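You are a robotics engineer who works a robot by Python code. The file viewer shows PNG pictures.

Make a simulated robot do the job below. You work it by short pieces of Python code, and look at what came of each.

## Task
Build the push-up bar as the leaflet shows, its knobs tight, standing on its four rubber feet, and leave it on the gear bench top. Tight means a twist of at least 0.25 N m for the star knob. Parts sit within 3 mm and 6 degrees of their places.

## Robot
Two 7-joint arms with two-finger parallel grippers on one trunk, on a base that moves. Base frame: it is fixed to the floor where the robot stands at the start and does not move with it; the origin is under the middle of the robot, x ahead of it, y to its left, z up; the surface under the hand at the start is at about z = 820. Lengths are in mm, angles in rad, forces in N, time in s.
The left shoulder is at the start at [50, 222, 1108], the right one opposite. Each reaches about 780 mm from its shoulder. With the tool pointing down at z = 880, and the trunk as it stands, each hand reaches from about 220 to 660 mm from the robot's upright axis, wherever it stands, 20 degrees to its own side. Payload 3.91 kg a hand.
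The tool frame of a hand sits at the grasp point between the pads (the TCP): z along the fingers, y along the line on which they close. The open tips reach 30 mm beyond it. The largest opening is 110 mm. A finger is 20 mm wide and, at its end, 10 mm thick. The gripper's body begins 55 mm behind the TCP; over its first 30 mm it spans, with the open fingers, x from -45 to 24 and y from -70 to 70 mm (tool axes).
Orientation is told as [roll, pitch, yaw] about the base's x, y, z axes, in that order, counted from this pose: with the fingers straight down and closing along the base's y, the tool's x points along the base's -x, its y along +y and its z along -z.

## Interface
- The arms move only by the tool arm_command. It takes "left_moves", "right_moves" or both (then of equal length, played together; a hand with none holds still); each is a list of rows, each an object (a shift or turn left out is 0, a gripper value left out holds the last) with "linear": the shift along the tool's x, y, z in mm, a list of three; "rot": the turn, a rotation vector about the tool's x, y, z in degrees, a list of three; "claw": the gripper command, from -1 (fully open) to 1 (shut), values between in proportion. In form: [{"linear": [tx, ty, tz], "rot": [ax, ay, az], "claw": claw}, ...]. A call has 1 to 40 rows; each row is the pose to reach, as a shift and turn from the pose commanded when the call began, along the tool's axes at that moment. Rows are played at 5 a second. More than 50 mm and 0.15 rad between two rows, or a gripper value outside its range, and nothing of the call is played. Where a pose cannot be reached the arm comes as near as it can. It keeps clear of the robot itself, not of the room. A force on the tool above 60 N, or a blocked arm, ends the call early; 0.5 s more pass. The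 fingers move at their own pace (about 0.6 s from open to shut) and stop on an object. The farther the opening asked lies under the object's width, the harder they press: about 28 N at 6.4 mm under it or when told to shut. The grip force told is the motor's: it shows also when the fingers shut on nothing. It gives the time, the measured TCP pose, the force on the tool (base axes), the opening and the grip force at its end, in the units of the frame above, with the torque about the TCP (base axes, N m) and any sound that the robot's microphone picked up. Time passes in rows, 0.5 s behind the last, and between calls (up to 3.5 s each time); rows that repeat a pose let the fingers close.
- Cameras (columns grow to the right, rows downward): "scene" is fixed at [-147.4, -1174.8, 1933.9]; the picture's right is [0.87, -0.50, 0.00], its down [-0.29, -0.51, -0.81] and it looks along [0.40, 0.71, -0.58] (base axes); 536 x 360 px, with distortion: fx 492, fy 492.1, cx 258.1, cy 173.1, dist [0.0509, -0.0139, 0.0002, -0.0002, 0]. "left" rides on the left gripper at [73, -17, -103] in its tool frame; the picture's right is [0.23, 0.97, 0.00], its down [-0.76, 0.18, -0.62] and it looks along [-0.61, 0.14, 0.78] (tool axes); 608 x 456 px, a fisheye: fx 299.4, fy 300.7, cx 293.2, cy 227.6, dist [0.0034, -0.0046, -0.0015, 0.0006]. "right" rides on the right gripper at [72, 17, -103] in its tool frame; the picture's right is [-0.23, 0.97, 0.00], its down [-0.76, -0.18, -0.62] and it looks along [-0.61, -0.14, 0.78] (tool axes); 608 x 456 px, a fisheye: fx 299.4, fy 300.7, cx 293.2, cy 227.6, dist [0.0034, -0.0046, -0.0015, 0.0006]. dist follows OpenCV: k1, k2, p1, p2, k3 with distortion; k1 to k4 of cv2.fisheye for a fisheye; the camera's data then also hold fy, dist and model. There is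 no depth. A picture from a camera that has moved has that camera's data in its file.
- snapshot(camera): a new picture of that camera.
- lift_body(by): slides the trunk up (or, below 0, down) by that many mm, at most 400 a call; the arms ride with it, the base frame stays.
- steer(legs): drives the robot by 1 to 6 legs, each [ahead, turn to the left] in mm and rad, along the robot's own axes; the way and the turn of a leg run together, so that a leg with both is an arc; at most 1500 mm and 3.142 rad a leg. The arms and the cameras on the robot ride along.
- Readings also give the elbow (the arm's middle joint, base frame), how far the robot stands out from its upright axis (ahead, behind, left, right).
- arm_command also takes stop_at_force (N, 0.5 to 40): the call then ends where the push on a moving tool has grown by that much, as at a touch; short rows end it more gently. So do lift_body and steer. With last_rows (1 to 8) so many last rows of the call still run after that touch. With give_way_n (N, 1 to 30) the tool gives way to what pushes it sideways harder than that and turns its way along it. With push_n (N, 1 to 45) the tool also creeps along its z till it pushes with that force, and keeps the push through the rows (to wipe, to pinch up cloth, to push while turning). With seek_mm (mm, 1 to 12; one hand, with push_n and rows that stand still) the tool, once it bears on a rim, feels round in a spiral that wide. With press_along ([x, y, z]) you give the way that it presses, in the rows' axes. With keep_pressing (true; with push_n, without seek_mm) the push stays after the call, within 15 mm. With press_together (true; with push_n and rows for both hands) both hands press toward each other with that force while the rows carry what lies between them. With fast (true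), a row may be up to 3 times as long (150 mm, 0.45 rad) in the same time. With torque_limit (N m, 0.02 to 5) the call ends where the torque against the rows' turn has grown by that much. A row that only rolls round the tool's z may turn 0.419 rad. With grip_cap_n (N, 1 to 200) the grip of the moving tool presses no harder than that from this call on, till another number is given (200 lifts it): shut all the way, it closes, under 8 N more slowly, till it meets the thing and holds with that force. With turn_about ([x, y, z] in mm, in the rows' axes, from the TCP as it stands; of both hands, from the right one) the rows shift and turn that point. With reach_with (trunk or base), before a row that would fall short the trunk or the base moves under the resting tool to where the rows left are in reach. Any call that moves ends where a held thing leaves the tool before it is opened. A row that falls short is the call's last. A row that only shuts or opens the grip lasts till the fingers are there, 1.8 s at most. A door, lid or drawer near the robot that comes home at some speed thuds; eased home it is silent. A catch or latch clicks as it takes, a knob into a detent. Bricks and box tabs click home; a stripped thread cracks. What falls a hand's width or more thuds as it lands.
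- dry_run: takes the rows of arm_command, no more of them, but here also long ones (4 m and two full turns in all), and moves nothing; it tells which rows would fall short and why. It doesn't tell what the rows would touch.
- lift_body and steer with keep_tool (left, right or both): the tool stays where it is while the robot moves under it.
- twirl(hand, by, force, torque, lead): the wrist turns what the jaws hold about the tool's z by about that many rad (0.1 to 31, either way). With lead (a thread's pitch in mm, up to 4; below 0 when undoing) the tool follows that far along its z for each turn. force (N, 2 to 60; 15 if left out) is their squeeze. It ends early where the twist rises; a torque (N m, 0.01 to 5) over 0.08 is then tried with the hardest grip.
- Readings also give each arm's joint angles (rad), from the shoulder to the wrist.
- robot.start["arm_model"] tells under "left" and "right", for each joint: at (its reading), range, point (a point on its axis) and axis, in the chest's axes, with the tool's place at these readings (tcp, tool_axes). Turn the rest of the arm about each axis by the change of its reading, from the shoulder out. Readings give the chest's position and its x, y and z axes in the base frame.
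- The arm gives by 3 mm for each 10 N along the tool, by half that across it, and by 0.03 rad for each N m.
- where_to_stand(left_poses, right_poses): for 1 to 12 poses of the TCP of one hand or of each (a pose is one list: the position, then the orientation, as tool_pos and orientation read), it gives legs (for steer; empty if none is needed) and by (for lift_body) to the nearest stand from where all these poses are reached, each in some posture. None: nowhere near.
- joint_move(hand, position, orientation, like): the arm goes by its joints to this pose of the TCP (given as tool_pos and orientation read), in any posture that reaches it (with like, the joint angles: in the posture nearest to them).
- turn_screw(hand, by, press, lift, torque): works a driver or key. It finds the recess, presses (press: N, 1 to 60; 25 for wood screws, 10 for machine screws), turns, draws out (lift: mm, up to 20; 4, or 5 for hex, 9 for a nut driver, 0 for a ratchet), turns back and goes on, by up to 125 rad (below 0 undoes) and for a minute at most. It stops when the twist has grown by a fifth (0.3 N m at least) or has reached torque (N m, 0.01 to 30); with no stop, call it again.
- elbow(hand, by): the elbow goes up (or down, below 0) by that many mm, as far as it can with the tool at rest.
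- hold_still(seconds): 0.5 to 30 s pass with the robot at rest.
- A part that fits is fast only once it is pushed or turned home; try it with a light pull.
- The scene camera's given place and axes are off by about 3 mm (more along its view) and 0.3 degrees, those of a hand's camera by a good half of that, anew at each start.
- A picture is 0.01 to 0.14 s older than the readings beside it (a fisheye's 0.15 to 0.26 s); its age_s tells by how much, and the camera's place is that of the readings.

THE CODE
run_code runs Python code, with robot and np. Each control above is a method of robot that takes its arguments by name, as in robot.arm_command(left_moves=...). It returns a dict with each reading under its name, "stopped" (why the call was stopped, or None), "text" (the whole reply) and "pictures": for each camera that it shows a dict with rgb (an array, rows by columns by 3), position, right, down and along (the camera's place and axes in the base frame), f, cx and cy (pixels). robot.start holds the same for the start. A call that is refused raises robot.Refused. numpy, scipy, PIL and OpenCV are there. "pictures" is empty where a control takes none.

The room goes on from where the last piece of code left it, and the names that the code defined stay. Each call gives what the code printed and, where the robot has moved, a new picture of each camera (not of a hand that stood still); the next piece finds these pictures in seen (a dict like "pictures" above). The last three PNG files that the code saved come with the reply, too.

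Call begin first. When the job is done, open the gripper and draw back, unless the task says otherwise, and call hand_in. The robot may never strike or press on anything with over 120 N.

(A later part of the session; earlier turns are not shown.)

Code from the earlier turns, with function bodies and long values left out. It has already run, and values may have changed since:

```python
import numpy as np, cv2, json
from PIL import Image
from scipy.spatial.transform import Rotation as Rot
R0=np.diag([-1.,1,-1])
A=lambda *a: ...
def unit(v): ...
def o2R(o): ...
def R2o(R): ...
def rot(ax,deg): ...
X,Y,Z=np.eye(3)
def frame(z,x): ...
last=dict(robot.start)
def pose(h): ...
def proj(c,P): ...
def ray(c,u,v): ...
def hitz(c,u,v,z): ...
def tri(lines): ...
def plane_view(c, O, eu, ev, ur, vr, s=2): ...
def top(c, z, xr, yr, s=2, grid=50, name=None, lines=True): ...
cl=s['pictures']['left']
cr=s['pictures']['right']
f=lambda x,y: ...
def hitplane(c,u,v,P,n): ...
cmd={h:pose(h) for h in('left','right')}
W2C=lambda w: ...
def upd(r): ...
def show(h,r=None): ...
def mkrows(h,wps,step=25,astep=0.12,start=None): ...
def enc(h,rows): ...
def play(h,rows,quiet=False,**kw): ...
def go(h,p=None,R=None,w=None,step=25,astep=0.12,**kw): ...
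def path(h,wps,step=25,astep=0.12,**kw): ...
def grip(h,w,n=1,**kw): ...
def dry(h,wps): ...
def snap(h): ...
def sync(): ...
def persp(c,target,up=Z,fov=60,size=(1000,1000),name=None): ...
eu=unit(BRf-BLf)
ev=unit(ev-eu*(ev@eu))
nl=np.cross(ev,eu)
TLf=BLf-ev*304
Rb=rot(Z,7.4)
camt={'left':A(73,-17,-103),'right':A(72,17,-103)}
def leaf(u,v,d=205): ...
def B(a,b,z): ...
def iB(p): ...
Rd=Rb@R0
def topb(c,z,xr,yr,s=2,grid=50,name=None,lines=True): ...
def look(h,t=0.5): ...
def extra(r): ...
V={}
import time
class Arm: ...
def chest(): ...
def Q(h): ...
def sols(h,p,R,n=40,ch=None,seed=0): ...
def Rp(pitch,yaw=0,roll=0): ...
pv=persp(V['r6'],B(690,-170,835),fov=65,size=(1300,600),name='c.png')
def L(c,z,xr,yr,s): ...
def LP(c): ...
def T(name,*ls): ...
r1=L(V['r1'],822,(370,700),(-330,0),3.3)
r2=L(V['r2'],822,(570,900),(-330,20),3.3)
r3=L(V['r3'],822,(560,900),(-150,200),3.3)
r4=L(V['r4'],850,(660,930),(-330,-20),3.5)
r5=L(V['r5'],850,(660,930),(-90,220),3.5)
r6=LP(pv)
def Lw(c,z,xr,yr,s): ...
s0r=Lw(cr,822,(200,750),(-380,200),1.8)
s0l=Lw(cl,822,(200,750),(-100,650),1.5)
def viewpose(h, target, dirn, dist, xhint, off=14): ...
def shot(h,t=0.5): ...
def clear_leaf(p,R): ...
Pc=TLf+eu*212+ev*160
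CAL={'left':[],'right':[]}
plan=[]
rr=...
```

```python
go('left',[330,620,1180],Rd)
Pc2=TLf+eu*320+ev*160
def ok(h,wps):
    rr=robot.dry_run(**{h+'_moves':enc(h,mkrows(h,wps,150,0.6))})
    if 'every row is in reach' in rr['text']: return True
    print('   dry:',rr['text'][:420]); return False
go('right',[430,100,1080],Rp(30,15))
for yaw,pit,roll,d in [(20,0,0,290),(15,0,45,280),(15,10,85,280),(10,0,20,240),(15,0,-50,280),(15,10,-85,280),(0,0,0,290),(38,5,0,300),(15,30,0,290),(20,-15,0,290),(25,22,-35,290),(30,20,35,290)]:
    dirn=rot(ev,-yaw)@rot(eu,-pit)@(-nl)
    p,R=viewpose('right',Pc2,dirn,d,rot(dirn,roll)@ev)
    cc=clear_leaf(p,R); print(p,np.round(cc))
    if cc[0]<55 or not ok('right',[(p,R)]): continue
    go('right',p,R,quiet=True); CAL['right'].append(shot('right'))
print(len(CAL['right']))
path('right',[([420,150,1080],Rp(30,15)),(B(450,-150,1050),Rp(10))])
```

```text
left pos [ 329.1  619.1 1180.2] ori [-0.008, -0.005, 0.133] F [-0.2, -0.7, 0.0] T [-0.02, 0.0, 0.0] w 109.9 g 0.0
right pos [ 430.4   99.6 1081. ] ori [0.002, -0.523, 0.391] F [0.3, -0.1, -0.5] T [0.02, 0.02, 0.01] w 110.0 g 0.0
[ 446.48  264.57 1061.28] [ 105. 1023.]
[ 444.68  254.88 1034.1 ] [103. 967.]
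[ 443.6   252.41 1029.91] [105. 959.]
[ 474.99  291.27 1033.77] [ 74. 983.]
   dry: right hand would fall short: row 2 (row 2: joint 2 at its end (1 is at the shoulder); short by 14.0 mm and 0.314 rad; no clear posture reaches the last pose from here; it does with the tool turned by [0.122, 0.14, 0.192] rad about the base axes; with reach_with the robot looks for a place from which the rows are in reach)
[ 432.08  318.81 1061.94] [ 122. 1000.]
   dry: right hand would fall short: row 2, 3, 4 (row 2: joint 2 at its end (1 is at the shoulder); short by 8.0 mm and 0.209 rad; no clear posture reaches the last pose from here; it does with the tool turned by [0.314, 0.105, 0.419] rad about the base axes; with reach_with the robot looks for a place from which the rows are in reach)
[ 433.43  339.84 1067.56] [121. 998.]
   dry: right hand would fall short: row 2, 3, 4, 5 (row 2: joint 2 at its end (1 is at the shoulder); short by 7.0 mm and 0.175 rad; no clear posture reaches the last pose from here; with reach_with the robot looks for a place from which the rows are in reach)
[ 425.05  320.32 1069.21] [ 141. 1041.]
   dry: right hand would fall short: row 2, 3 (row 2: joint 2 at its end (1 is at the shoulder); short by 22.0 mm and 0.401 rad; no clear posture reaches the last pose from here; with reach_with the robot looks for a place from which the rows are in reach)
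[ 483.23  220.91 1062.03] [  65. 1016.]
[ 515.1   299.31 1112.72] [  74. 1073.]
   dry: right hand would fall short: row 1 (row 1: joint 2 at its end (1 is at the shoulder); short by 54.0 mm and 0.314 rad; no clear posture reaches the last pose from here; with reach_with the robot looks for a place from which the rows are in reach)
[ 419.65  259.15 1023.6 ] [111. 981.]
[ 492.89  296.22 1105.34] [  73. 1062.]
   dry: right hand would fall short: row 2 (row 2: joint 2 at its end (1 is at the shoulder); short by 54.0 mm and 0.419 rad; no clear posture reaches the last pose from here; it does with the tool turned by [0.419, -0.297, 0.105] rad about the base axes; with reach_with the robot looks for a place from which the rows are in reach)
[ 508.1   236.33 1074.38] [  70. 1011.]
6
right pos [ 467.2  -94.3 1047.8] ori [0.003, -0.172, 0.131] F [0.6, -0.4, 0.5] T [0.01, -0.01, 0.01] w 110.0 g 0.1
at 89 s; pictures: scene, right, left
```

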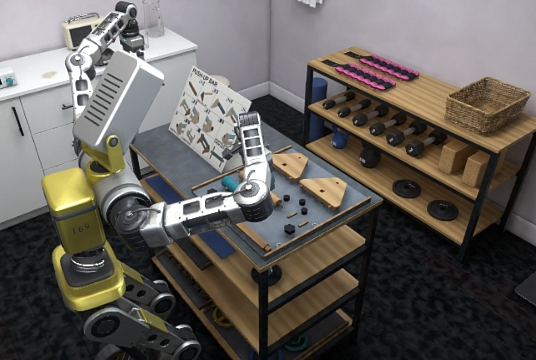

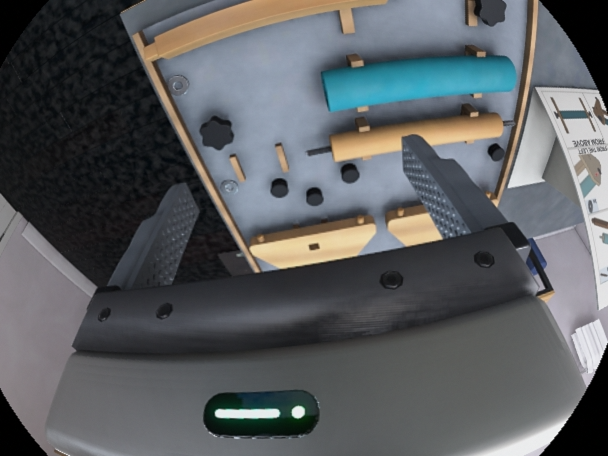

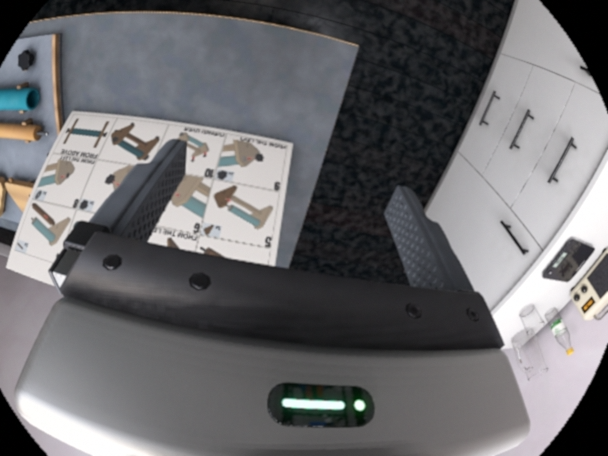

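```python
from scipy.optimize import least_squares
def gmask(h):
    m=np.ones((456,608),np.uint8)
    if h=='left': poly=[(0,230),(75,215),(135,155),(165,130),(195,130),(192,190),(165,240),(280,258),(398,272),(378,215),(385,178),(420,180),(450,225),(485,280),(608,300),(608,456),(0,456)]
    else: poly=[(0,300),(95,275),(125,230),(165,178),(195,175),(207,215),(195,272),(320,250),(420,230),(395,170),(395,126),(425,126),(465,160),(505,215),(608,220),(608,456),(0,456)]
    cv2.fillPoly(m,[np.array(poly,np.int32)],0)
    yy,xx=np.mgrid[:456,:608]; m[np.hypot(xx-293,yy-228)>300]=0; m[:4]=0
    return m
GM={h:gmask(h) for h in CAL}
views=CAL['left']+CAL['right']
S=1.5
def rect(c,O,e1,e2):
    g=dict(c); im=plane_view(c,O,e1,e2,(0,424),(0,304),S)
    g['rgb']=(GM[c['h']]*255).astype(np.uint8); m=plane_view(g,O,e1,e2,(0,424),(0,304),S)>250
    return cv2.cvtColor(im,cv2.COLOR_RGB2GRAY).astype(np.float32),m
RI=[rect(c,TLf,eu,ev) for c in views]
obs=[]; pts0=[]
used=np.zeros(RI[0][0].shape,bool); W=17
for ref in (0,3,1,4,12,15):
    im,m=RI[ref]; mm=cv2.erode(m.astype(np.uint8),np.ones((2*W+5,2*W+5)),borderValue=0)&(~used)
    cs_=cv2.goodFeaturesToTrack(cv2.GaussianBlur(im,(0,0),1.5),80,0.06,22,mask=mm.astype(np.uint8),blockSize=13)
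    if cs_ is None: continue
    for x,y in cs_[:,0].astype(int):
        cv2.circle(used.view(np.uint8),(int(x),int(y)),20,1,-1)
        tp=im[y-W:y+W+1,x-W:x+W+1]; o=[]
        for k,(im2,m2) in enumerate(RI):
            D=W+11
            if y-D<0 or x-D<0 or y+D+1>im2.shape[0] or x+D+1>im2.shape[1] or not m2[y-D+6:y+D-5,x-D+6:x+D-5].all(): continue
            cc=cv2.matchTemplate(im2[y-D:y+D+1,x-D:x+D+1],tp,cv2.TM_CCOEFF_NORMED)
            j,i=np.unravel_index(cc.argmax(),cc.shape)
            if cc[j,i]<0.9 or min(i,j)==0 or max(i,j)==22: continue
            g=np.array([cc[j,i+1]-cc[j,i-1],cc[j+1,i]-cc[j-1,i]])/2
            hxy=(cc[j+1,i+1]-cc[j+1,i-1]-cc[j-1,i+1]+cc[j-1,i-1])/4
            H=np.array([[cc[j,i+1]+cc[j,i-1]-2*cc[j,i],hxy],[hxy,cc[j+1,i]+cc[j-1,i]-2*cc[j,i]]])
            dx,dy=-np.linalg.solve(H,g)
            if max(abs(dx),abs(dy))>1.2: continue
            P=TLf+eu*(x+i-11+dx)/S+ev*(y+j-11+dy)/S
            o.append((k,proj(views[k],P)))
        if len(o)>=4:
            for k,uv in o: obs.append((k,len(pts0),uv))
            pts0.append((x/S,y/S))
pts0=np.array(pts0); print(len(pts0),len(obs),np.bincount([o[0] for o in obs]))
ok_=np.array([o[0] for o in obs]); op=np.array([o[1] for o in obs]); ouv=np.array([o[2] for o in obs])
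def corr(c,he,dp=None):
    p,R=c['tp']; g=dict(c)
    Rr=R@Rot.from_rotvec(he[3:6]/1000).as_matrix()@R.T; pos=c['position']+R@he[:3]
    if dp is not None:
        R2=Rot.from_rotvec(dp[3:]/1000).as_matrix(); pos=p+dp[:3]+R2@(pos-p); Rr=R2@Rr
    g['position']=pos
    for k in('right','down','along'): g[k]=Rr@c[k]
    return g
nv=len(views); npt=len(pts0)
def res(x,sp=0.4,sr=1.5):
    he={'left':x[0:6],'right':x[6:12]}; pl=x[12:15]; dps=x[15:15+6*nv].reshape(nv,6); pp=pts0+x[15+6*nv:].reshape(npt,2)
    P=TLf+pp[:,:1]*eu+pp[:,1:]*ev+(pl[0]+pl[1]*(pp[:,:1]-212)/1000+pl[2]*(pp[:,1:]-150)/1000)*nl
    out=np.zeros((len(obs),2))
    for k,c in enumerate(views):
        i=ok_==k; out[i]=proj(corr(c,he[c['h']],dps[k]),P[op[i]])-ouv[i]
    return np.r_[out.ravel()/0.15,(dps[:,:3]/sp).ravel(),(dps[:,3:]/sr).ravel(),x[0:3]/2,x[3:6]/4,x[6:9]/2,x[9:12]/4]
t0=time.time()
sol=least_squares(res,np.zeros(15+6*nv+2*npt),loss='soft_l1',f_scale=2,max_nfev=15)
x=sol.x; print(time.time()-t0,'rms px',np.sqrt(np.mean((sol.fun[:2*len(obs)]*0.15)**2)))
cov=np.linalg.inv(sol.jac.T@sol.jac); sd=np.sqrt(np.diag(cov))
print('L',x[:6],sd[:6]); print('R',x[6:12],sd[6:12]); print('plane',x[12:15]); print(x[15:15+6*nv].reshape(nv,6))
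```

```text
137 1480 [ 95  77  67  76  72  74  82 100 103 100  84  98  87  57  33  94  84  97]
18.6425142288208 rms px 0.18801397982630405
L [ 1.51  0.5  -0.57  0.14 -3.03 -0.84] [0.43 0.3  1.14 0.72 0.68 1.07]
R [-1.36 -1.88  1.07  0.21 -3.12  0.85] [0.47 0.49 1.33 0.89 0.98 1.15]
plane [ 0.8   0.67 10.01]
[[-0.35 -0.23  0.4   0.11 -0.01 -0.37]
 [-0.14 -0.4  -0.3   1.28  0.15 -0.77]
 [-1.56 -1.37 -1.69 -0.05  0.68 -0.41]
 [ 0.84  0.35 -0.39 -1.56 -0.64  0.58]
 [-0.42  1.26 -0.93 -0.19 -0.1  -0.19]
 [-0.52  1.5  -1.02 -0.79 -0.09  1.38]
 [-1.25  0.59 -0.14  1.81 -0.72 -0.23]
 [-0.71  0.38 -1.09 -0.87 -1.21  1.32]
 [-0.31 -0.2   0.14  0.94 -0.29 -0.75]
 [-0.48  0.94 -1.18 -0.27 -0.91  0.93]
 [ 0.2   0.32 -0.21  0.14 -1.44 -0.77]
 [-0.64 -1.37 -1.2  -0.67  0.36  1.05]
 [-0.73  0.2  -0.74  0.22 -0.2  -0.77]
 [ 1.26 -0.65 -0.69  0.64 -0.04 -0.58]
 [ 1.86 -2.31 -0.7  -0.15 -0.22 -0.63]
 [-1.36 -0.71 -0.09 -0.46 -1.38  0.72]
 [ 0.38 -0.73  0.05  0.8  -0.84 -0.57]
 [-0.59  0.3  -0.38  0.35  0.28 -0.08]]
at 89 s; pictures: none, as the robot has not moved
```

```python
sol=least_squares(lambda x:res(x,0.8,1.2),x,x_scale='jac',max_nfev=30)
x=sol.x; print(sol.status,'rms px',np.sqrt(np.mean((sol.fun[:2*len(obs)]*0.15)**2)))
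cov=np.linalg.inv(sol.jac.T@sol.jac); sd=np.sqrt(np.diag(cov))
print('L',x[:6],sd[:6]); print('R',x[6:12],sd[6:12]); print('plane',x[12:15])
dps=x[15:15+6*nv].reshape(nv,6)
for c,d in zip(views,dps):
    p,R=c['tp']; print(d,'| cmd-read',c['cmd'][0]-p,1000*Rot.from_matrix(c['cmd'][1]@R.T).as_rotvec(),'| camt',R.T@(c['position']-p))
```

```text
2 rms px 0.16741747148853664
L [-0.22  0.42  0.73  0.61 -1.97 -1.36] [0.43 0.34 1.13 0.6  0.55 0.91]
R [-3.5  -0.48  2.97  0.18 -1.05  1.84] [0.49 0.5  1.29 0.73 0.82 0.97]
plane [ 1.77  0.65 13.67]
[ 0.03 -0.27  0.81  0.19 -0.08 -0.45] | cmd-read [0.22 0.17 2.35] [0.67 0.2  1.3 ] | camt [  72.55  -16.74 -102.95]
[ 0.36  0.27  0.53  1.32  0.06 -0.47] | cmd-read [-0.97 -1.35 -0.69] [-1.25 -0.1  -3.89] | camt [  72.07  -19.01 -103.12]
[-1.05 -0.16 -0.27 -1.09  0.52 -2.19] | cmd-read [ 0.05  0.5  -1.44] [1.44 4.19 0.04] | camt [  71.92  -16.16 -103.1 ]
[ 0.82  0.85  0.34 -1.81 -0.97  0.09] | cmd-read [-0.71 -1.08  0.06] [-3.08 -0.82  0.19] | camt [  72.42  -18.89 -104.72]
[ 0.23  0.53 -0.36 -0.47 -0.19 -0.74] | cmd-read [-1.64 -1.4   1.48] [ 1.33 -3.92  3.33] | camt [  74.55  -18.15 -105.48]
[ 0.13  0.23 -0.03 -0.54 -0.36  1.49] | cmd-read [ 0.91 -1.53 -1.82] [ 3.3  -0.13 -1.85] | camt [  74.59  -16.02 -101.71]
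[-0.68 -0.06  0.31  1.09  0.24  0.21] | cmd-read [-1.36 -0.3   0.6 ] [-3.05 -1.13 -0.84] | camt [  72.79  -17.5  -102.73]
[-0.16  0.64 -0.87  0.59 -0.39  2.42] | cmd-read [-0.3   0.05 -1.05] [-5.31  1.65 -4.7 ] | camt [  73.1   -17.22 -104.6 ]
[-0.41 -0.31  0.56  0.73  1.38 -1.01] | cmd-read [-0.68 -0.66  0.27] [ 1.42  3.93 -3.85] | camt [  72.27  -17.41 -102.82]
[ 0.36  1.   -0.53 -0.27 -0.8   0.46] | cmd-read [ 0.08 -2.83  1.01] [ 1.11 -1.92  4.38] | camt [  72.43  -18.75 -104.16]
[ 0.27 -0.53  0.12 -0.75 -0.59 -0.88] | cmd-read [ 2.19 -1.05 -3.5 ] [-1.18  1.34 -1.67] | camt [  72.95  -16.25 -101.83]
[-0.55 -0.81 -0.53 -0.16  2.12  1.06] | cmd-read [-1.45  0.61  0.66] [-3.68 -1.93  0.27] | camt [  72.53  -15.11 -102.92]
[-0.49  0.04 -0.16 -0.35 -0.27 -0.62] | cmd-read [ 0.18  1.27 -3.72] [-5.25 -0.67 -4.72] | camt [  71.86   16.22 -103.06]
[ 1.    0.02 -0.58  0.74  0.48  0.05] | cmd-read [ 0.78  0.38 -2.4 ] [-7.21 -3.56 -5.08] | camt [  72.82   17.19 -104.36]
[ 0.88 -0.68 -0.1  -0.01 -0.23 -0.4 ] | cmd-read [ 0.9   1.11 -1.09] [-0.98 -7.14 -4.72] | camt [  73.37   17.25 -103.79]
[-0.91 -0.58  0.27 -0.25 -1.37  0.68] | cmd-read [ 1.63  1.11 -3.07] [-5.08  0.21  1.39] | camt [  71.81   17.05 -102.14]
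[ 1.06 -0.84  0.51  0.39 -1.46  0.02] | cmd-read [ 1.65 -1.95 -4.4 ] [-6.29 -3.3  -0.25] | camt [  72.93   18.17 -102.89]
[-0.89  0.66 -0.04  0.21  2.37  0.44] | cmd-read [ 1.9   3.03 -2.72] [-3.67 -0.94 -2.53] | camt [  72.26   17.2  -102.18]
at 89 s; pictures: none, as the robot has not moved
```

```python
HE={'left':x[:6].copy(),'right':x[6:12].copy()}
D1=[];D2=[];D3=[];Dp=[];AX=[]
for c,d in zip(views,dps):
    h=c['h']; p,R=c['tp']
    ct=np.mean([v['tp'][1].T@(v['position']-v['tp'][0]) for v in CAL[h]],0)
    true=corr(c,np.zeros(6),d)['position']
    Dp.append(true-c['position']); D1.append(p+R@ct-c['position']); D2.append(c['cmd'][0]+c['cmd'][1]@ct-c['position'])
    AX.append(np.r_[R.T@c['right'],R.T@c['along']])
Dp,D1,D2=map(np.array,(Dp,D1,D2))
print('std',Dp.std(0),D1.std(0),D2.std(0))
print(np.linalg.lstsq(np.c_[D1.ravel(),D2.ravel()],Dp.ravel(),rcond=None)[0])
print(np.round(np.array(AX)[:12].std(0)*1000,2))
a=[]
for i in range(4):
    c=shot('right'); p,R=c['tp']; print(p,last['right_orientation'],c['position'],c['along'],Q('right'),last['chest position'])
```

```text
std [0.63 0.54 0.45] [0.83 1.08 0.84] [1.25 1.47 1.73]
[0.36 0.08]
[0.98 0.25 0.85 0.66 1.14 0.56]
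[ 467.4  -94.1 1048. ] [0.001, -0.172, 0.131] [ 376.4  -87.2 1138.4] [ 0.74 -0.05 -0.67] [ 1.85  0.52 -1.52  1.66 -1.46  1.65 -2.12] [-0.3, -0.3, 1108.2]
[ 467.4  -94.  1048.1] [0.001, -0.174, 0.131] [ 376.4  -87.1 1138.4] [ 0.74 -0.04 -0.67] [ 1.85  0.52 -1.51  1.66 -1.46  1.65 -2.12] [-0.3, -0.3, 1108.2]
[ 467.3  -94.  1048. ] [0.001, -0.174, 0.131] [ 376.4  -87.1 1138.4] [ 0.74 -0.04 -0.67] [ 1.85  0.52 -1.51  1.66 -1.46  1.65 -2.12] [-0.3, -0.3, 1108.2]
[ 467.3  -94.  1048. ] [0.003, -0.174, 0.131] [ 376.4  -87.1 1138.4] [ 0.74 -0.04 -0.67] [ 1.85  0.52 -1.51  1.66 -1.46  1.65 -2.12] [-0.3, -0.3, 1108.2]
at 91 s; pictures: scene
```

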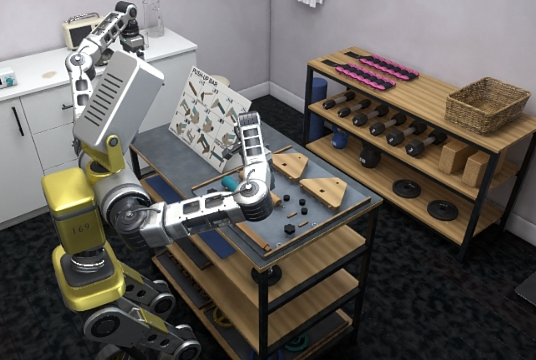

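```python
from scipy.ndimage import map_coordinates
MT={};MR={}
def camR(c): return np.column_stack([c['right'],c['down'],c['along']])
for h in CAL:
    MT[h]=np.mean([v['tp'][1].T@(v['position']-v['tp'][0]) for v in CAL[h]],0)
    MR[h]=Rot.from_matrix([v['tp'][1].T@camR(v) for v in CAL[h]]).mean().as_matrix()
def cal(c,h=None):
    h=h or c['h']; g=dict(c); g['h']=h
    Rt=Rot.from_matrix(camR(c)@MR[h].T).as_matrix(); pt=c['position']-Rt@MT[h]
    if 'tp' in c:
        p,R=c['tp']; Rt2=Rot.from_matrix([Rt,R]).mean([0.7,0.3]).as_matrix()
        pos=0.58*c['position']+0.42*(p+R@MT[h]); Rt=Rt2; pt=pos-Rt@MT[h]
    g['T']=(pt,Rt)
    g['position']=pt+Rt@(MT[h]+HE[h][:3]); M=Rt@Rot.from_rotvec(HE[h][3:]/1000).as_matrix()@MR[h]
    g['right'],g['down'],g['along']=M.T
    g['w']=last[h+'_grip_width'] if 'w' not in c else c['w']
    return g
def see(h,t=0.5):
    c=shot(h,t); c['w']=last[h+'_grip_width']; return cal(c)
def intool(c):
    p,R=c['T']; g=dict(c); g['position']=R.T@(c['position']-p)
    for k in('right','down','along'): g[k]=R.T@c[k]
    return g
def inb(c):
    g=dict(c)
    for k in('position','right','down','along'): g[k]=Rb.T@c[k]
    if 'T' in c: g['T']=(Rb.T@c['T'][0],Rb.T@c['T'][1])
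    return g
def mask_of(c):
    if 'mask' in c: return c['mask']
    h=c['h']; g=intool(c); m=np.ones((456,608),np.uint8); w=c['w']/2
    for sgn in(-1,1):
        pts=np.array([[sx,sgn*(w+dy),z] for sx in(-11,0,11) for z,t in((31,10),(10,12),(-10,19),(-30,19),(-56,19)) for dy in(-1,t)])
        cv2.fillConvexPoly(m,cv2.convexHull(proj(g,pts).astype(np.int32)),0)
    e=proj(g,np.array([[26,y,-54] for y in np.linspace(-400,400,201)]))
    cv2.fillPoly(m,[np.r_[e,[[700,700],[-100,700]]].astype(np.int32)],0)
    yy,xx=np.mgrid[:456,:608]; m[np.hypot(xx-293,yy-228)>305]=0; m[:2]=0
    c['mask']=m; return m
def seg(a,b,n=None,trim=0.08):
    a=np.array(a,float);b=np.array(b,float); n=n or max(3,int(np.linalg.norm(b-a)/5))
    t=np.linspace(trim,1-trim,n)[:,None]; return a+(b-a)*t,np.tile(unit(b-a),(n,1))
def circ(C,ax,r,n=20,a0=0,a1=360,ref=None):
    ax=unit(ax); ref=np.array(ref if ref is not None else (X if abs(ax[0])<0.8 else Z),float); e1=unit(ref-ax*(ref@ax)); e2=np.cross(ax,e1)
    t=np.radians(a0+(a1-a0)*(np.arange(n)+.5)/n)[:,None]
    return np.array(C)+r*(np.cos(t)*e1+np.sin(t)*e2),-np.sin(t)*e1+np.cos(t)*e2
def sil(a,b,r,cam,n=10,trim=0.08):
    a=np.array(a,float);b=np.array(b,float); ax=unit(b-a); d=cam-a; d=d-ax*(d@ax); D=np.linalg.norm(d); e1=d/D; e2=np.cross(ax,e1)
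    cs=min(r/D,.999); sn=np.sqrt(1-cs*cs)
    return [seg(a+r*(cs*e1+k*sn*e2),b+r*(cs*e1+k*sn*e2),n,trim) for k in(-1,1)]
def endc(C,out,r,cam,n=14):
    # end circle of a cylinder with outward axis out: whole if the face is seen, else its near arc
    d=cam-np.array(C)
    return circ(C,out,r,n) if d@out>0 else circ(C,out,r,n,-65,65,ref=d)
def cat(l): return np.vstack([e[0] for e in l]),np.vstack([e[1] for e in l])
def efit(vs,model,p0,free=None,rngs=(5,3,2,1.5),prior=None,shift=0.45,verbose=True,thr=4):
    p=dict(p0); free=free or list(p0); ims=[cv2.GaussianBlur(v['rgb'].astype(np.float32),(0,0),0.6) for v in vs]; dv=np.zeros((len(vs),3))
    def cam_(k,d): g=dict(vs[k]); g['position']=vs[k]['position']+d; return g
    for rg in rngs:
        M=[]
        for k,v in enumerate(vs):
            g=cam_(k,dv[k]); P,Tn=cat(model(p,v)); uv=proj(g,P); t=proj(g,P+Tn*0.2)-uv; t/=np.linalg.norm(t,axis=1,keepdims=True)+1e-9; nn=np.c_[-t[:,1],t[:,0]]
            ss=np.arange(-rg-0.5,rg+0.51,0.125); q=uv[:,None]+nn[:,None]*ss[None,:,None]
            pr=0
            for o in(-0.7,0,0.7):
                qq=q+t[:,None]*o; pr=pr+np.stack([map_coordinates(ims[k][...,ch],[qq[...,1],qq[...,0]],order=3,mode='nearest',prefilter=False) for ch in range(3)],-1)/3
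            gr=np.linalg.norm(pr[:,8:]-pr[:,:-8],axis=2); sm=ss[4:-4]
            loc=np.zeros(gr.shape,bool); loc[:,1:-1]=(gr[:,1:-1]>=gr[:,:-2])&(gr[:,1:-1]>=gr[:,2:])
            j=(gr*loc*np.exp(-0.5*(sm/(rg*0.9))**2)).argmax(1); ii=np.arange(len(P))
            ui=np.clip(uv.round().astype(int),[0,0],[607,455]); okk=(mask_of(v)[ui[:,1],ui[:,0]]>0)&(np.abs(ui-uv).max(1)<1)&loc[ii,j]&(gr[ii,j]>thr)
            M.append((uv+nn*sm[j][:,None],nn,okk))
        def rs(z):
            pp=dict(p); pp.update(zip(free,z[:len(free)])); d=z[len(free):].reshape(-1,3); o=[]
            for k,v in enumerate(vs):
                P,_=cat(model(pp,v)); tg,nn,okk=M[k]
                o.append((((proj(cam_(k,d[k]),P)-tg)*nn).sum(1))[okk]/0.4)
            o=np.concatenate(o); o=np.sign(o)*np.sqrt(2*np.log1p(o*o/2))
            pri=[(pp[f]-p0[f])/(prior or {}).get(f,30) for f in free]
            return np.r_[o,d.ravel()/max(shift,1e-3),pri]
        so=least_squares(rs,np.r_[[p[f] for f in free],dv.ravel()],max_nfev=25,diff_step=None)
        p.update(zip(free,map(float,so.x[:len(free)]))); dv=so.x[len(free):].reshape(-1,3)
    sdv=np.sqrt(np.diag(np.linalg.pinv(so.jac.T@so.jac))); n=sum(m[2].sum() for m in M)
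    if verbose: print(' '.join('%s=%.2f(%.2f)'%(f,p[f],e) for f,e in zip(free,sdv)),'| n',[int(m[2].sum()) for m in M],'med %.2f'%(np.median(np.abs(so.fun[:n]))*0.4),'dv',np.abs(dv).max().round(2))
    return p,[cam_(k,dv[k]) for k in range(len(vs))]
def overlay(vs,model,p,target,size_mm=120,px=500,name='a.png',up=Z,cols=3):
    tiles=[]
    for v in vs:
        d=np.linalg.norm(np.array(target)-v['position']); a=unit(np.array(target)-v['position'])
        g=persp(v,target,up=up if abs(a@up)<0.93 else X,fov=2*np.degrees(np.arctan(size_mm/2/d)),size=(px,px)); im=np.ascontiguousarray(g['rgb'])
        if model is not None:
            for u in proj(g,cat(model(p,v))[0]):
                if np.abs(u).max()<5000: cv2.circle(im,tuple((u*8).astype(int).tolist()),10,(255,0,0),-1,cv2.LINE_AA,3)
        tiles.append(im)
    cols=min(cols,len(tiles))
    while len(tiles)%cols: tiles.append(np.zeros_like(tiles[0]))
    Image.fromarray(np.vstack([np.hstack(tiles[i:i+cols]) for i in range(0,len(tiles),cols)])).save(name)
def pframe(p): return A(p['x'],p['y'],p['z']),rot(Z,p.get('yaw',0))@rot(Y,p.get('ty',0))@rot(X,p.get('tx',0))
PG=dict(hd=75,e=27,top=100,hw=95,sq=7.6,rh=4.6,th=18,sl=34,sy=24,peg=75,pl=10,pr=5)
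def plate_edges(O,F,g,cam,parts='osrbp'):
    # plate frame: origin at the square hole on the top face, x to the round hole, z out of the top face
    c=F.T@(cam-O); zt=0 if c[2]>-g['th']/2 else -g['th']; zo=-g['th']-zt; E=[]; k=np.tan(np.radians(g['sl']))
    sl=lambda x,s_,z:A(x,s_*(g['sy']+(g['top']-x)*k),z)
    if 'o' in parts:
        for z in (zt,zo):
            if z==zt or ('b' in parts and c[0]<-g['e']): E+=[seg([-g['e'],-65,z],[-g['e'],65,z],16)]
            if z==zt or ('b' in parts and c[0]>g['top']): E+=[seg([g['top'],-18,z],[g['top'],18,z],6)]
            for s_ in(-1,1):
                if z==zt or ('b' in parts and (c-sl(50,s_,0))@A(k,s_,0)>0): E+=[seg(sl(5,s_,z),sl(92,s_,z),14)]
                if z==zt: E+=[seg([-g['e']+9,s_*g['hw'],z],[-g['e']+19,s_*g['hw'],z],3)]
    if 's' in parts:
        q=g['sq']; K=[(q,q),(-q,q),(-q,-q),(q,-q)]
        E+=[seg([*K[i],zt],[*K[(i+1)%4],zt],4,0.2) for i in range(4)]
    if 'r' in parts: E+=[circ([g['hd'],0,zt],Z,g['rh'],12)]
    if 'p' in parts:
        for s_ in(-1,1):
            a=A(-g['e'],s_*g['peg'],-g['th']/2); b=a-X*g['pl']; E+=sil(a,b,g['pr'],c,3,0.3)
    return [(P@F.T+O,Tn@F.T) for P,Tn in E]
def m_plate(parts='osrbp'):
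    def f(p,v):
        g=dict(PG); g.update({k:p[k] for k in PG if k in p}); return plate_edges(*pframe(p),g,v['position'],parts)
    return f
for k in V: V[k]['w']=110
VB={k:inb(cal(V[k],'right')) for k in V}
p0=dict(x=720,y=-172,z=856,yaw=0,**PG)
pR,vv=efit([VB[k] for k in('r2','r4','r5','r6')],m_plate('osrb'),p0,free=['x','y','z','yaw','hd','e','top','hw','sq','rh','th','sl','sy'],rngs=(7,5,3,2,1.5))
overlay(vv,m_plate(),pR,[745,-172,850],230,600,cols=2)
```

```text
x=720.01(0.54) y=-171.31(0.26) z=860.79(0.48) yaw=0.02(0.06) hd=71.84(0.28) e=27.96(0.13) top=101.18(0.37) hw=94.51(0.27) sq=7.54(0.06) rh=-0.00(0.12) th=17.14(0.10) sl=33.40(0.13) sy=23.78(0.26) | n [60, 100, 93, 99] med 0.12 dv 0.66
at 91 s; pictures: a.png
```

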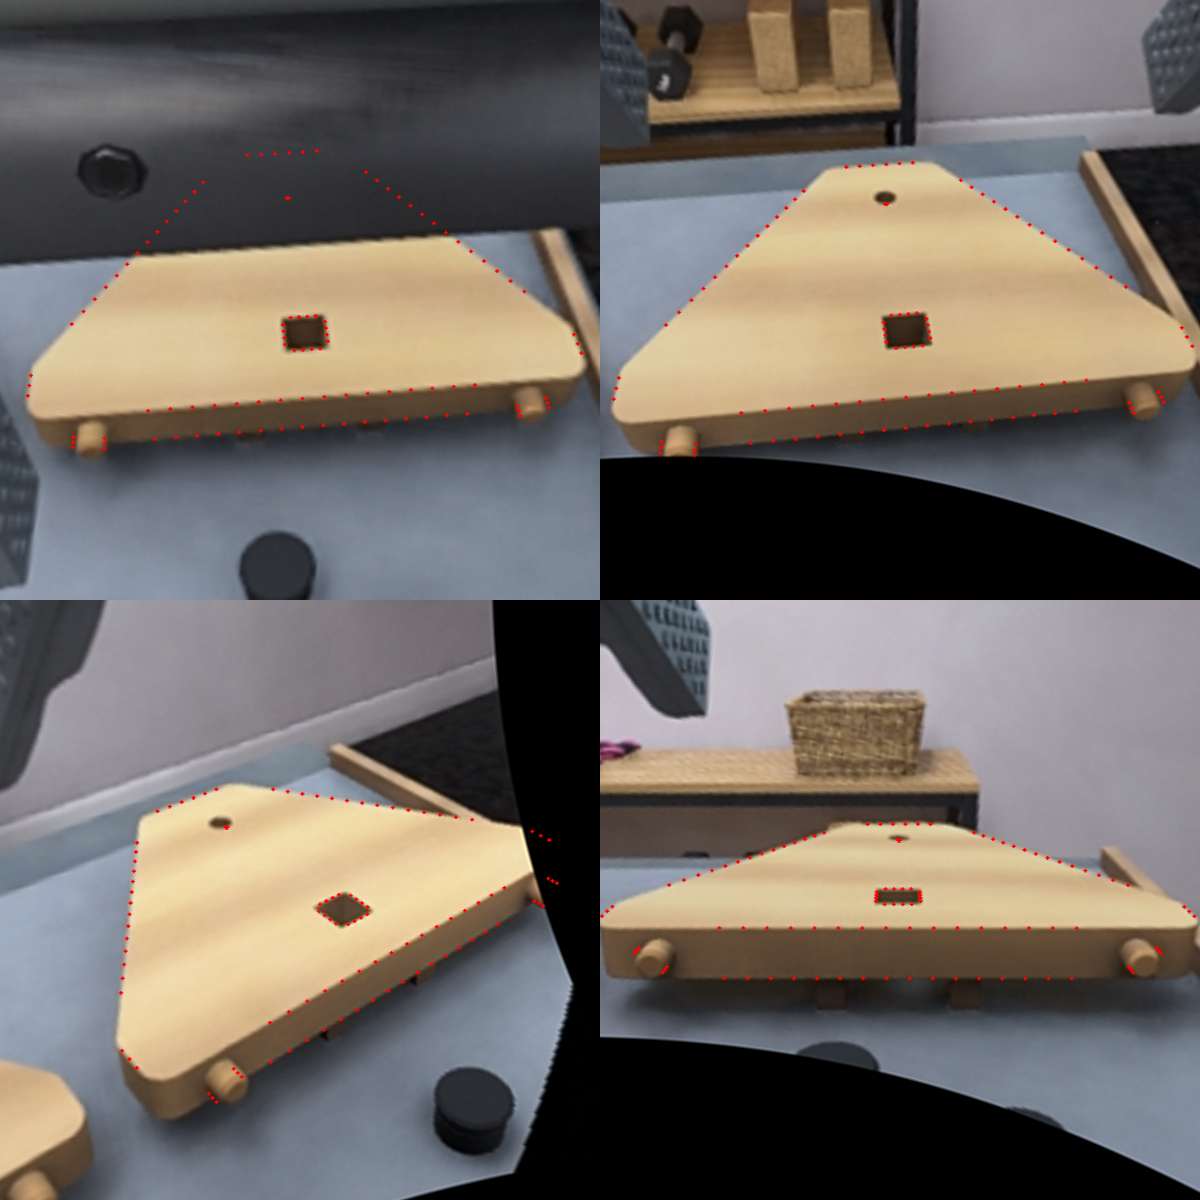

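```python
pR.update(hd=76.3,rh=4.6,pr=4.7,peg=74.5)
pR,vv=efit([VB[k] for k in('r2','r4','r5','r6')],m_plate('osrbp'),pR,free=['x','y','z','yaw','hd','e','top','hw','sq','rh','th','sl','sy','peg','pr'],rngs=(1.5,1.5,1))
PG.update({k:pR[k] for k in PG})
def vgo(h,target,dirn,dist,xhint,off=14,key=None,**kw):
    p,R=viewpose(h,B(*target),Rb@unit(dirn),dist,Rb@np.array(xhint,float),off)
    lowest=min((p+R@A(sx*10,sy*65,30))[2] for sx in(-1,1) for sy in(-1,1))
    print(key,'tcp',iB(p),'lowest tip',round(lowest))
    if not ok(h,[(p,R)]): return None
    go(h,p,R,quiet=True,**kw); c=inb(see(h))
    if key: VB[key]=c
    return c
vgo('right',(440,-200,830),(0.15,0,-1),250,(-1,0,0),key='r7')
vgo('right',(540,-230,830),(0.6,-0.25,-0.75),230,(-1,0,0),key='r8')
vgo('right',(500,-110,850),(0.5,0.65,-0.7),260,(-0.6,-0.8,0),key='r9')
go('right',B(450,-260,1050),Rp(10))
go('left',B(400,250,1130),Rd)
vgo('left',(480,20,850),(0.15,0,-1),270,(-1,0,0),key='l1')
vgo('left',(520,70,850),(0.55,-0.45,-0.75),250,(-0.8,0.6,0),key='l2')
vgo('left',(720,40,850),(0.6,-0.15,-0.75),240,(-1,0.2,0),key='l3')
go('left',B(420,200,1080),Rp(10))
overlay([VB[k] for k in('r7','r8','r9') if k in VB],None,None,[500,-200,830],300,520,'a.png')
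overlay([VB[k] for k in('l1','l2') if k in VB],None,None,[500,50,850],300,600,'b.png')
```

```text
x=719.85(0.54) y=-171.28(0.26) z=860.88(0.48) yaw=0.01(0.05) hd=76.29(0.28) e=27.95(0.13) top=101.13(0.36) hw=94.46(0.27) sq=7.52(0.06) rh=4.35(0.10) th=17.07(0.10) sl=33.41(0.13) sy=23.78(0.26) peg=74.17(0.21) pr=4.39(0.06) | n [72, 110, 100, 111] med 0.11 dv 0.6
r7 tcp [ 464.77 -217.    967.84] lowest tip 937
r8 tcp [ 507.7  -209.16  946.27] lowest tip 896
r9 tcp [ 464.57 -182.55  977.03] lowest tip 946
   dry: right hand would fall short: row 2 (row 2: joint 7 at its end (1 is at the shoulder); short by 9.0 mm and 0.157 rad; another posture of the arm reaches the last pose; with reach_with the robot looks for a place from which the rows are in reach)
right pos [ 477.7 -197.7 1049.9] ori [0.01, -0.174, 0.131] F [0.2, 0.4, 0.6] T [0.01, 0.04, 0.01] w 110.0 g 0.1
left pos [ 367.1  302.5 1131.2] ori [0.0, -0.002, 0.133] F [-0.1, -0.4, -1.2] T [-0.01, 0.01, 0.0] w 109.9 g 0.1
l1 tcp [ 502.8    37.   1007.52] lowest tip 977
   dry: left hand would fall short: row 2 (row 2: joint 1, 2 at its end (1 is at the shoulder); short by 66.0 mm and 0.017 rad; another posture of the arm reaches the last pose; with reach_with the robot looks for a place from which the rows are in reach)
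l2 tcp [487.15 122.25 976.96] lowest tip 943
l3 tcp [682.77  69.71 972.92] lowest tip 939
   dry: left hand would fall short: row 2 (row 2: joint 1, 2 at its end (1 is at the shoulder); short by 75.0 mm and 0.175 rad; another posture of the arm reaches the last pose; with reach_with the robot looks for a place from which the rows are in reach)
left pos [ 390.4  251.9 1081.3] ori [0.001, -0.176, 0.134] F [-0.3, 0.0, -0.8] T [-0.01, -0.01, 0.02] w 109.9 g 0.1
at 104 s; pictures: scene, right, left, a.png, b.png
```

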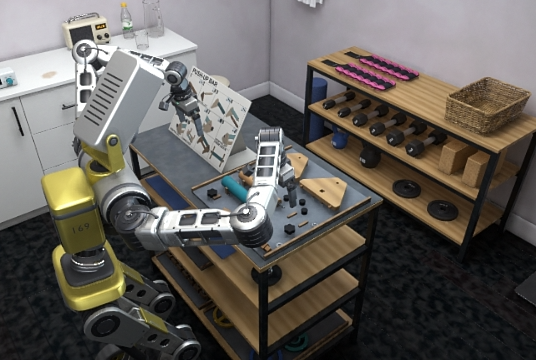

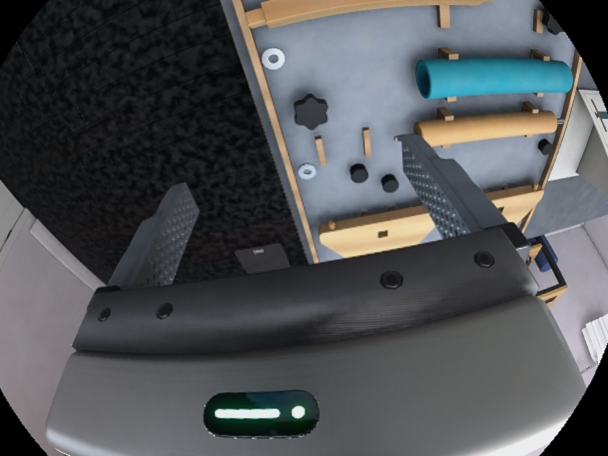

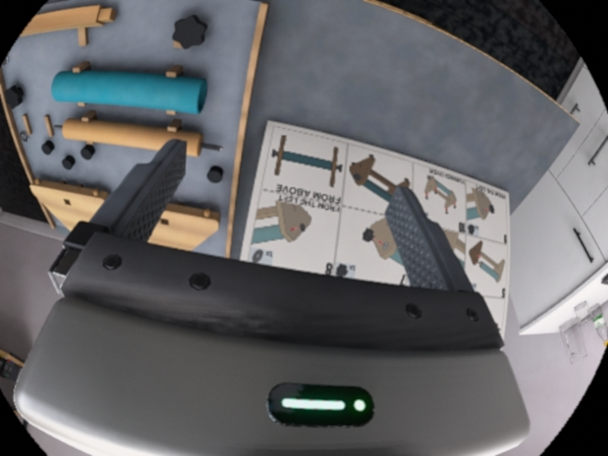

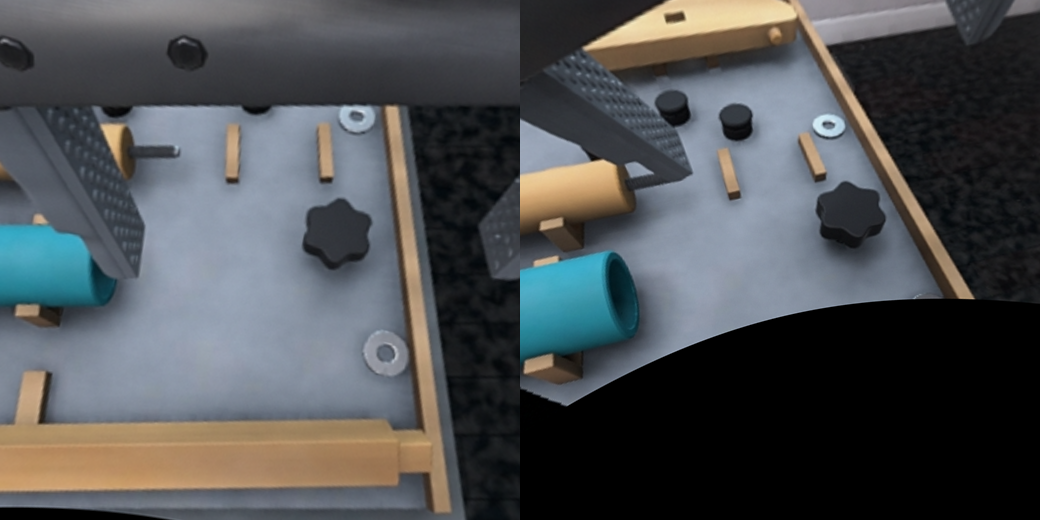

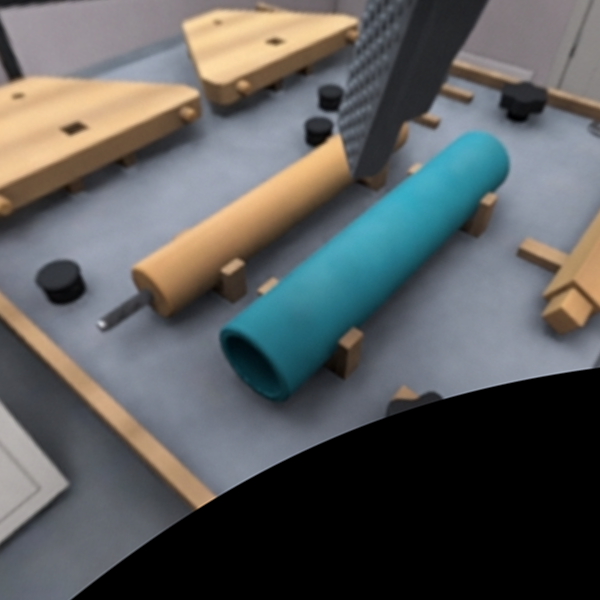

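```python
for k,c,h in(('r0',cr,'right'),('l0',cl,'left'),('r10',seen['right'],'right'),('l10',seen['left'],'left')):
    c=dict(c); c['w']=110; VB[k]=inb(cal(c,h))
def axf(p):
    # frame with z along the part; base direction p['B'] turned by small angles
    F=p['F']@rot(X,p.get('rx',0))@rot(Y,p.get('ry',0))@rot(Z,p.get('rz',0)); return A(p['x'],p['y'],p['z']),F
def m_bar(p,v):
    O,F=axf(p); ax=F[:,2]; c=v['position']; E=sil(O-ax*p['hl'],O+ax*p['hl'],p['r'],c,24,0.03)
    for s_ in(-1,1):
        e=O+s_*ax*p['hl']; E.append(endc(e,s_*ax,p['r']-0.7,c))
        if p.get('st'):
            E+=sil(e+s_*ax*10,e+s_*ax*p['st'],p['rs'],c,5,0.1); 
            if (c-e)@(s_*ax)<0: E.append(endc(e+s_*ax*p['st'],s_*ax,p['rs']-0.5,c,4))
            else: E.append(circ(e+s_*ax*p['st'],s_*ax,p['rs']-0.5,4,120,240,ref=c-e))
        if p.get('ri') and (c-e)@(s_*ax)>20: E.append(circ(e,ax,p['ri'],12))
    return E
def box_edges(O,F,hx,hy,z0,z1,cam,ends=(1,1)):
    c=F.T@(cam-O); vis={(0,1):c[0]>hx,(0,-1):c[0]<-hx,(1,1):c[1]>hy,(1,-1):c[1]<-hy}; E=[]
    for sx in(-1,1):
        for sy in(-1,1):
            if vis[0,sx] or vis[1,sy]: E.append(seg([sx*hx,sy*hy,z0],[sx*hx,sy*hy,z1],max(3,int((z1-z0)/10)),0.12))
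    for z,ev_,on in((z0,c[2]<z0,ends[0]),(z1,c[2]>z1,ends[1])):
        if not on: continue
        for s_ in(-1,1):
            if vis[0,s_] or (ev_ and on==2): E.append(seg([s_*hx,-hy,z],[s_*hx,hy,z],4,0.2))
            if vis[1,s_] or (ev_ and on==2): E.append(seg([-hx,s_*hy,z],[hx,s_*hy,z],4,0.2))
    return [(P@F.T+O,Tn@F.T) for P,Tn in E]
def m_rail(p,v):
    O,F=axf(p); c=v['position']
    return box_edges(O,F,p['hx'],p['hy'],-p['hl'],p['hl'],c)+box_edges(O,F,p['t'],p['t'],p['hl']+3,p['hl']+p['tl'],c,(0,2))+box_edges(O,F,p['t'],p['t'],-p['hl']-p['tl'],-p['hl']-3,c,(2,0))
FY=frame(Y,X)
vs=lambda *k:[VB[i] for i in k]
pB,v1=efit(vs('r0','r1','r2','r8','r10','l2','l10'),m_bar,dict(F=FY,x=561,y=-11,z=844,rx=0,ry=0,hl=110,r=17.5,st=31,rs=4),free=['x','y','z','rx','ry','hl','r','st','rs'],rngs=(4,3,2,1.5))
pS,v2=efit(vs('r0','r1','r8','r10','l2','l10','l0'),m_bar,dict(F=FY,x=486,y=-11,z=848,rx=0,ry=0,hl=109,r=22,ri=18),free=['x','y','z','rx','ry','hl','r','ri'],rngs=(4,3,2,1.5))
pRl,v3=efit(vs('r0','r1','r7','r10','l10','l0'),m_rail,dict(F=FY,x=394,y=-152,z=846,rx=0,ry=0,rz=0,hl=111,hx=11,hy=11,t=7.3,tl=16),free=['x','y','z','rx','ry','rz','hl','hx','hy','t','tl'],rngs=(5,4,3,2,1.5))
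overlay(v3[:3],m_rail,pRl,[394,-170,846],300,560,'a.png')
overlay([v1[3],v1[5],v1[2]],lambda p,v:m_bar(pB,v)+m_bar(pS,v),None,[530,-11,846],330,560,'b.png')
```

```text
x=561.71(0.26) y=-11.66(0.20) z=846.77(0.35) rx=0.00(0.07) ry=-0.12(0.04) hl=110.46(0.13) r=15.98(0.05) st=28.56(0.14) rs=3.50(0.06) | n [69, 76, 70, 17, 74, 37, 68] med 0.21 dv 1.92
x=487.45(0.21) y=-10.82(0.19) z=849.01(0.32) rx=0.28(0.07) ry=-0.33(0.05) hl=107.46(0.12) r=24.00(0.05) ri=20.94(0.15) | n [49, 69, 30, 58, 62, 67, 59] med 0.23 dv 1.16
Traceback (most recent call last):
  File "code20", line 35, in <module>
    pRl,v3=efit(vs('r0','r1','r7','r10','l10','l0'),m_rail,dict(F=FY,x=394,y=-152,z=846,rx=0,ry=0,rz=0,hl=111,hx=11,hy=11,t=7.3,tl=16),free=['x','y','z','rx','ry','rz','hl','hx','hy','t','tl'],rngs=(5,4,3,2,1.5))
           ~~~~^^^^^^^^^^^^^^^^^^^^^^^^^^^^^^^^^^^^^^^^^^^^^^^^^^^^^^^^^^^^^^^^^^^^^^^^^^^^^^^^^^^^^^^^^^^^^^^^^^^^^^^^^^^^^^^^^^^^^^^^^^^^^^^^^^^^^^^^^^^^^^^^^^^^^^^^^^^^^^^^^^^^^^^^^^^^^^^^^^^^^^^^^^^^^^^^^^^^^
  File "code18", line 80, in efit
    so=least_squares(rs,np.r_[[p[f] for f in free],dv.ravel()],max_nfev=25,diff_step=None)
  File "code18", line 76, in rs
    o.append((((proj(cam_(k,d[k]),P)-tg)*nn).sum(1))[okk]/0.4)
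                ~~~~~~~~~~~~~~~~~~~~^~~
ValueError: operands could not be broadcast together with shapes (113,2) (116,2)
at 104 s; pictures: none, as the robot has not moved
```

```python
class Dec:
    mode=None; log=[]; i=0
def dec(x):
    if Dec.mode=='rec': Dec.log.append(x); return x
    if Dec.mode=='play': Dec.i+=1; return Dec.log[Dec.i-1]
    return x
_efit=efit
def efit(vs,model,p0,**kw):
    logs={}; state={'n':0}
    import inspect,sys
    def wrapped(p,v):
        inner=sys._getframe(1).f_code.co_name=='rs'
        if inner: Dec.mode='play'; Dec.log=logs[id(v)]; Dec.i=0
        else: Dec.mode='rec'; Dec.log=logs[id(v)]=[]
        try: return model(p,v)
        finally: Dec.mode=None
    return _efit(vs,wrapped,p0,**kw)
def seg(a,b,n=None,trim=0.08):
    a=np.array(a,float);b=np.array(b,float); n=dec(n or max(3,int(np.linalg.norm(b-a)/5)))
    t=np.linspace(trim,1-trim,n)[:,None]; return a+(b-a)*t,np.tile(unit(b-a),(n,1))
def endc(C,out,r,cam,n=14):
    d=cam-np.array(C)
    return circ(C,out,r,n) if dec(d@out>0) else circ(C,out,r,n,-65,65,ref=d)
def m_bar(p,v):
    O,F=axf(p); ax=F[:,2]; c=v['position']; E=sil(O-ax*p['hl'],O+ax*p['hl'],p['r'],c,24,0.03)
    for s_ in(-1,1):
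        e=O+s_*ax*p['hl']; E.append(endc(e,s_*ax,p['r']-0.7,c))
        if p.get('st'):
            E+=sil(e+s_*ax*10,e+s_*ax*p['st'],p['rs'],c,5,0.1)
            if dec((c-e)@(s_*ax)<0): E.append(circ(e+s_*ax*p['st'],s_*ax,p['rs']-0.5,4,-50,50,ref=c-e))
            else: E.append(circ(e+s_*ax*p['st'],s_*ax,p['rs']-0.5,4,130,230,ref=c-e))
        if p.get('ri') and dec((c-e)@(s_*ax)>20): E.append(circ(e,ax,p['ri'],12))
    return E
def box_edges(O,F,hx,hy,z0,z1,cam,ends=(1,1)):
    c=dec(F.T@(cam-O)); vis=dec({(0,1):c[0]>hx,(0,-1):c[0]<-hx,(1,1):c[1]>hy,(1,-1):c[1]<-hy}); E=[]
    for sx in(-1,1):
        for sy in(-1,1):
            if vis[0,sx] or vis[1,sy]: E.append(seg([sx*hx,sy*hy,z0],[sx*hx,sy*hy,z1],max(3,int((z1-z0)/10)),0.12))
    for z,ev_,on in((z0,dec(c[2]<z0),ends[0]),(z1,dec(c[2]>z1),ends[1])):
        if not on: continue
        for s_ in(-1,1):
            if vis[0,s_] or (ev_ and on==2): E.append(seg([s_*hx,-hy,z],[s_*hx,hy,z],4,0.2))
            if vis[1,s_] or (ev_ and on==2): E.append(seg([-hx,s_*hy,z],[hx,s_*hy,z],4,0.2))
    return [(P@F.T+O,Tn@F.T) for P,Tn in E]
def plate_edges(O,F,g,cam,parts='osrbp'):
    cc=F.T@(cam-O); c=dec(cc); up=dec(c[2]>-g['th']/2); zt=0 if up else -g['th']; zo=-g['th']-zt; E=[]; k=np.tan(np.radians(g['sl']))
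    sl=lambda x,s_,z:A(x,s_*(g['sy']+(g['top']-x)*k),z)
    face=dec(abs(c[2]+g['th']/2)>g['th']/2)
    if 'o' in parts:
        for z,mainf in ((zt,face),(zo,False)):
            if dec(mainf or ('b' in parts and c[0]<-g['e'])): E+=[seg([-g['e'],-65,z],[-g['e'],65,z],16)]
            if dec(mainf or ('b' in parts and c[0]>g['top'])): E+=[seg([g['top'],-18,z],[g['top'],18,z],6)]
            for s_ in(-1,1):
                if dec(mainf or ('b' in parts and (c-sl(50,s_,0))@A(k,s_,0)>0)): E+=[seg(sl(5,s_,z),sl(92,s_,z),14)]
                if dec(mainf or ('b' in parts and c[1]*s_>g['hw'])): E+=[seg([-g['e']+9,s_*g['hw'],z],[-g['e']+19,s_*g['hw'],z],3)]
    if 's' in parts and face:
        q=g['sq']; K=[(q,q),(-q,q),(-q,-q),(q,-q)]
        E+=[seg([*K[i],zt],[*K[(i+1)%4],zt],4,0.2) for i in range(4)]
    if 'r' in parts and face: E+=[circ([g['hd'],0,zt],Z,g['rh'],12)]
    if 'p' in parts:
        for s_ in(-1,1):
            a=A(-g['e'],s_*g['peg'],-g['th']/2); b=a-X*g['pl']; E+=sil(a,b,g['pr'],cc,3,0.3)
    return [(P@F.T+O,Tn@F.T) for P,Tn in E]
pRl,v3=efit(vs('r0','r1','r7','r10','l10','l0'),m_rail,dict(F=FY,x=394,y=-152,z=846,rx=0,ry=0,rz=0,hl=111,hx=11,hy=11,t=7.3,tl=16),free=['x','y','z','rx','ry','rz','hl','hx','hy','t','tl'],rngs=(5,4,3,2,1.5))
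overlay(v3[:3],m_rail,pRl,[394,-170,846],300,560,'a.png')
overlay([v1[3],v1[5],v1[2]],lambda p,v:m_bar(pB,v)+m_bar(pS,v),None,[530,-11,846],330,560,'b.png')
```

```text
x=395.04(0.20) y=-153.21(0.24) z=844.93(0.53) rx=-1.66(0.20) ry=-0.71(0.04) rz=2.25(0.53) hl=108.97(0.23) hx=9.35(0.05) hy=14.02(0.41) t=6.59(0.08) tl=17.54(0.19) | n [84, 44, 55, 42, 31, 24] med 0.25 dv 2.79
at 104 s; pictures: a.png, b.png
```

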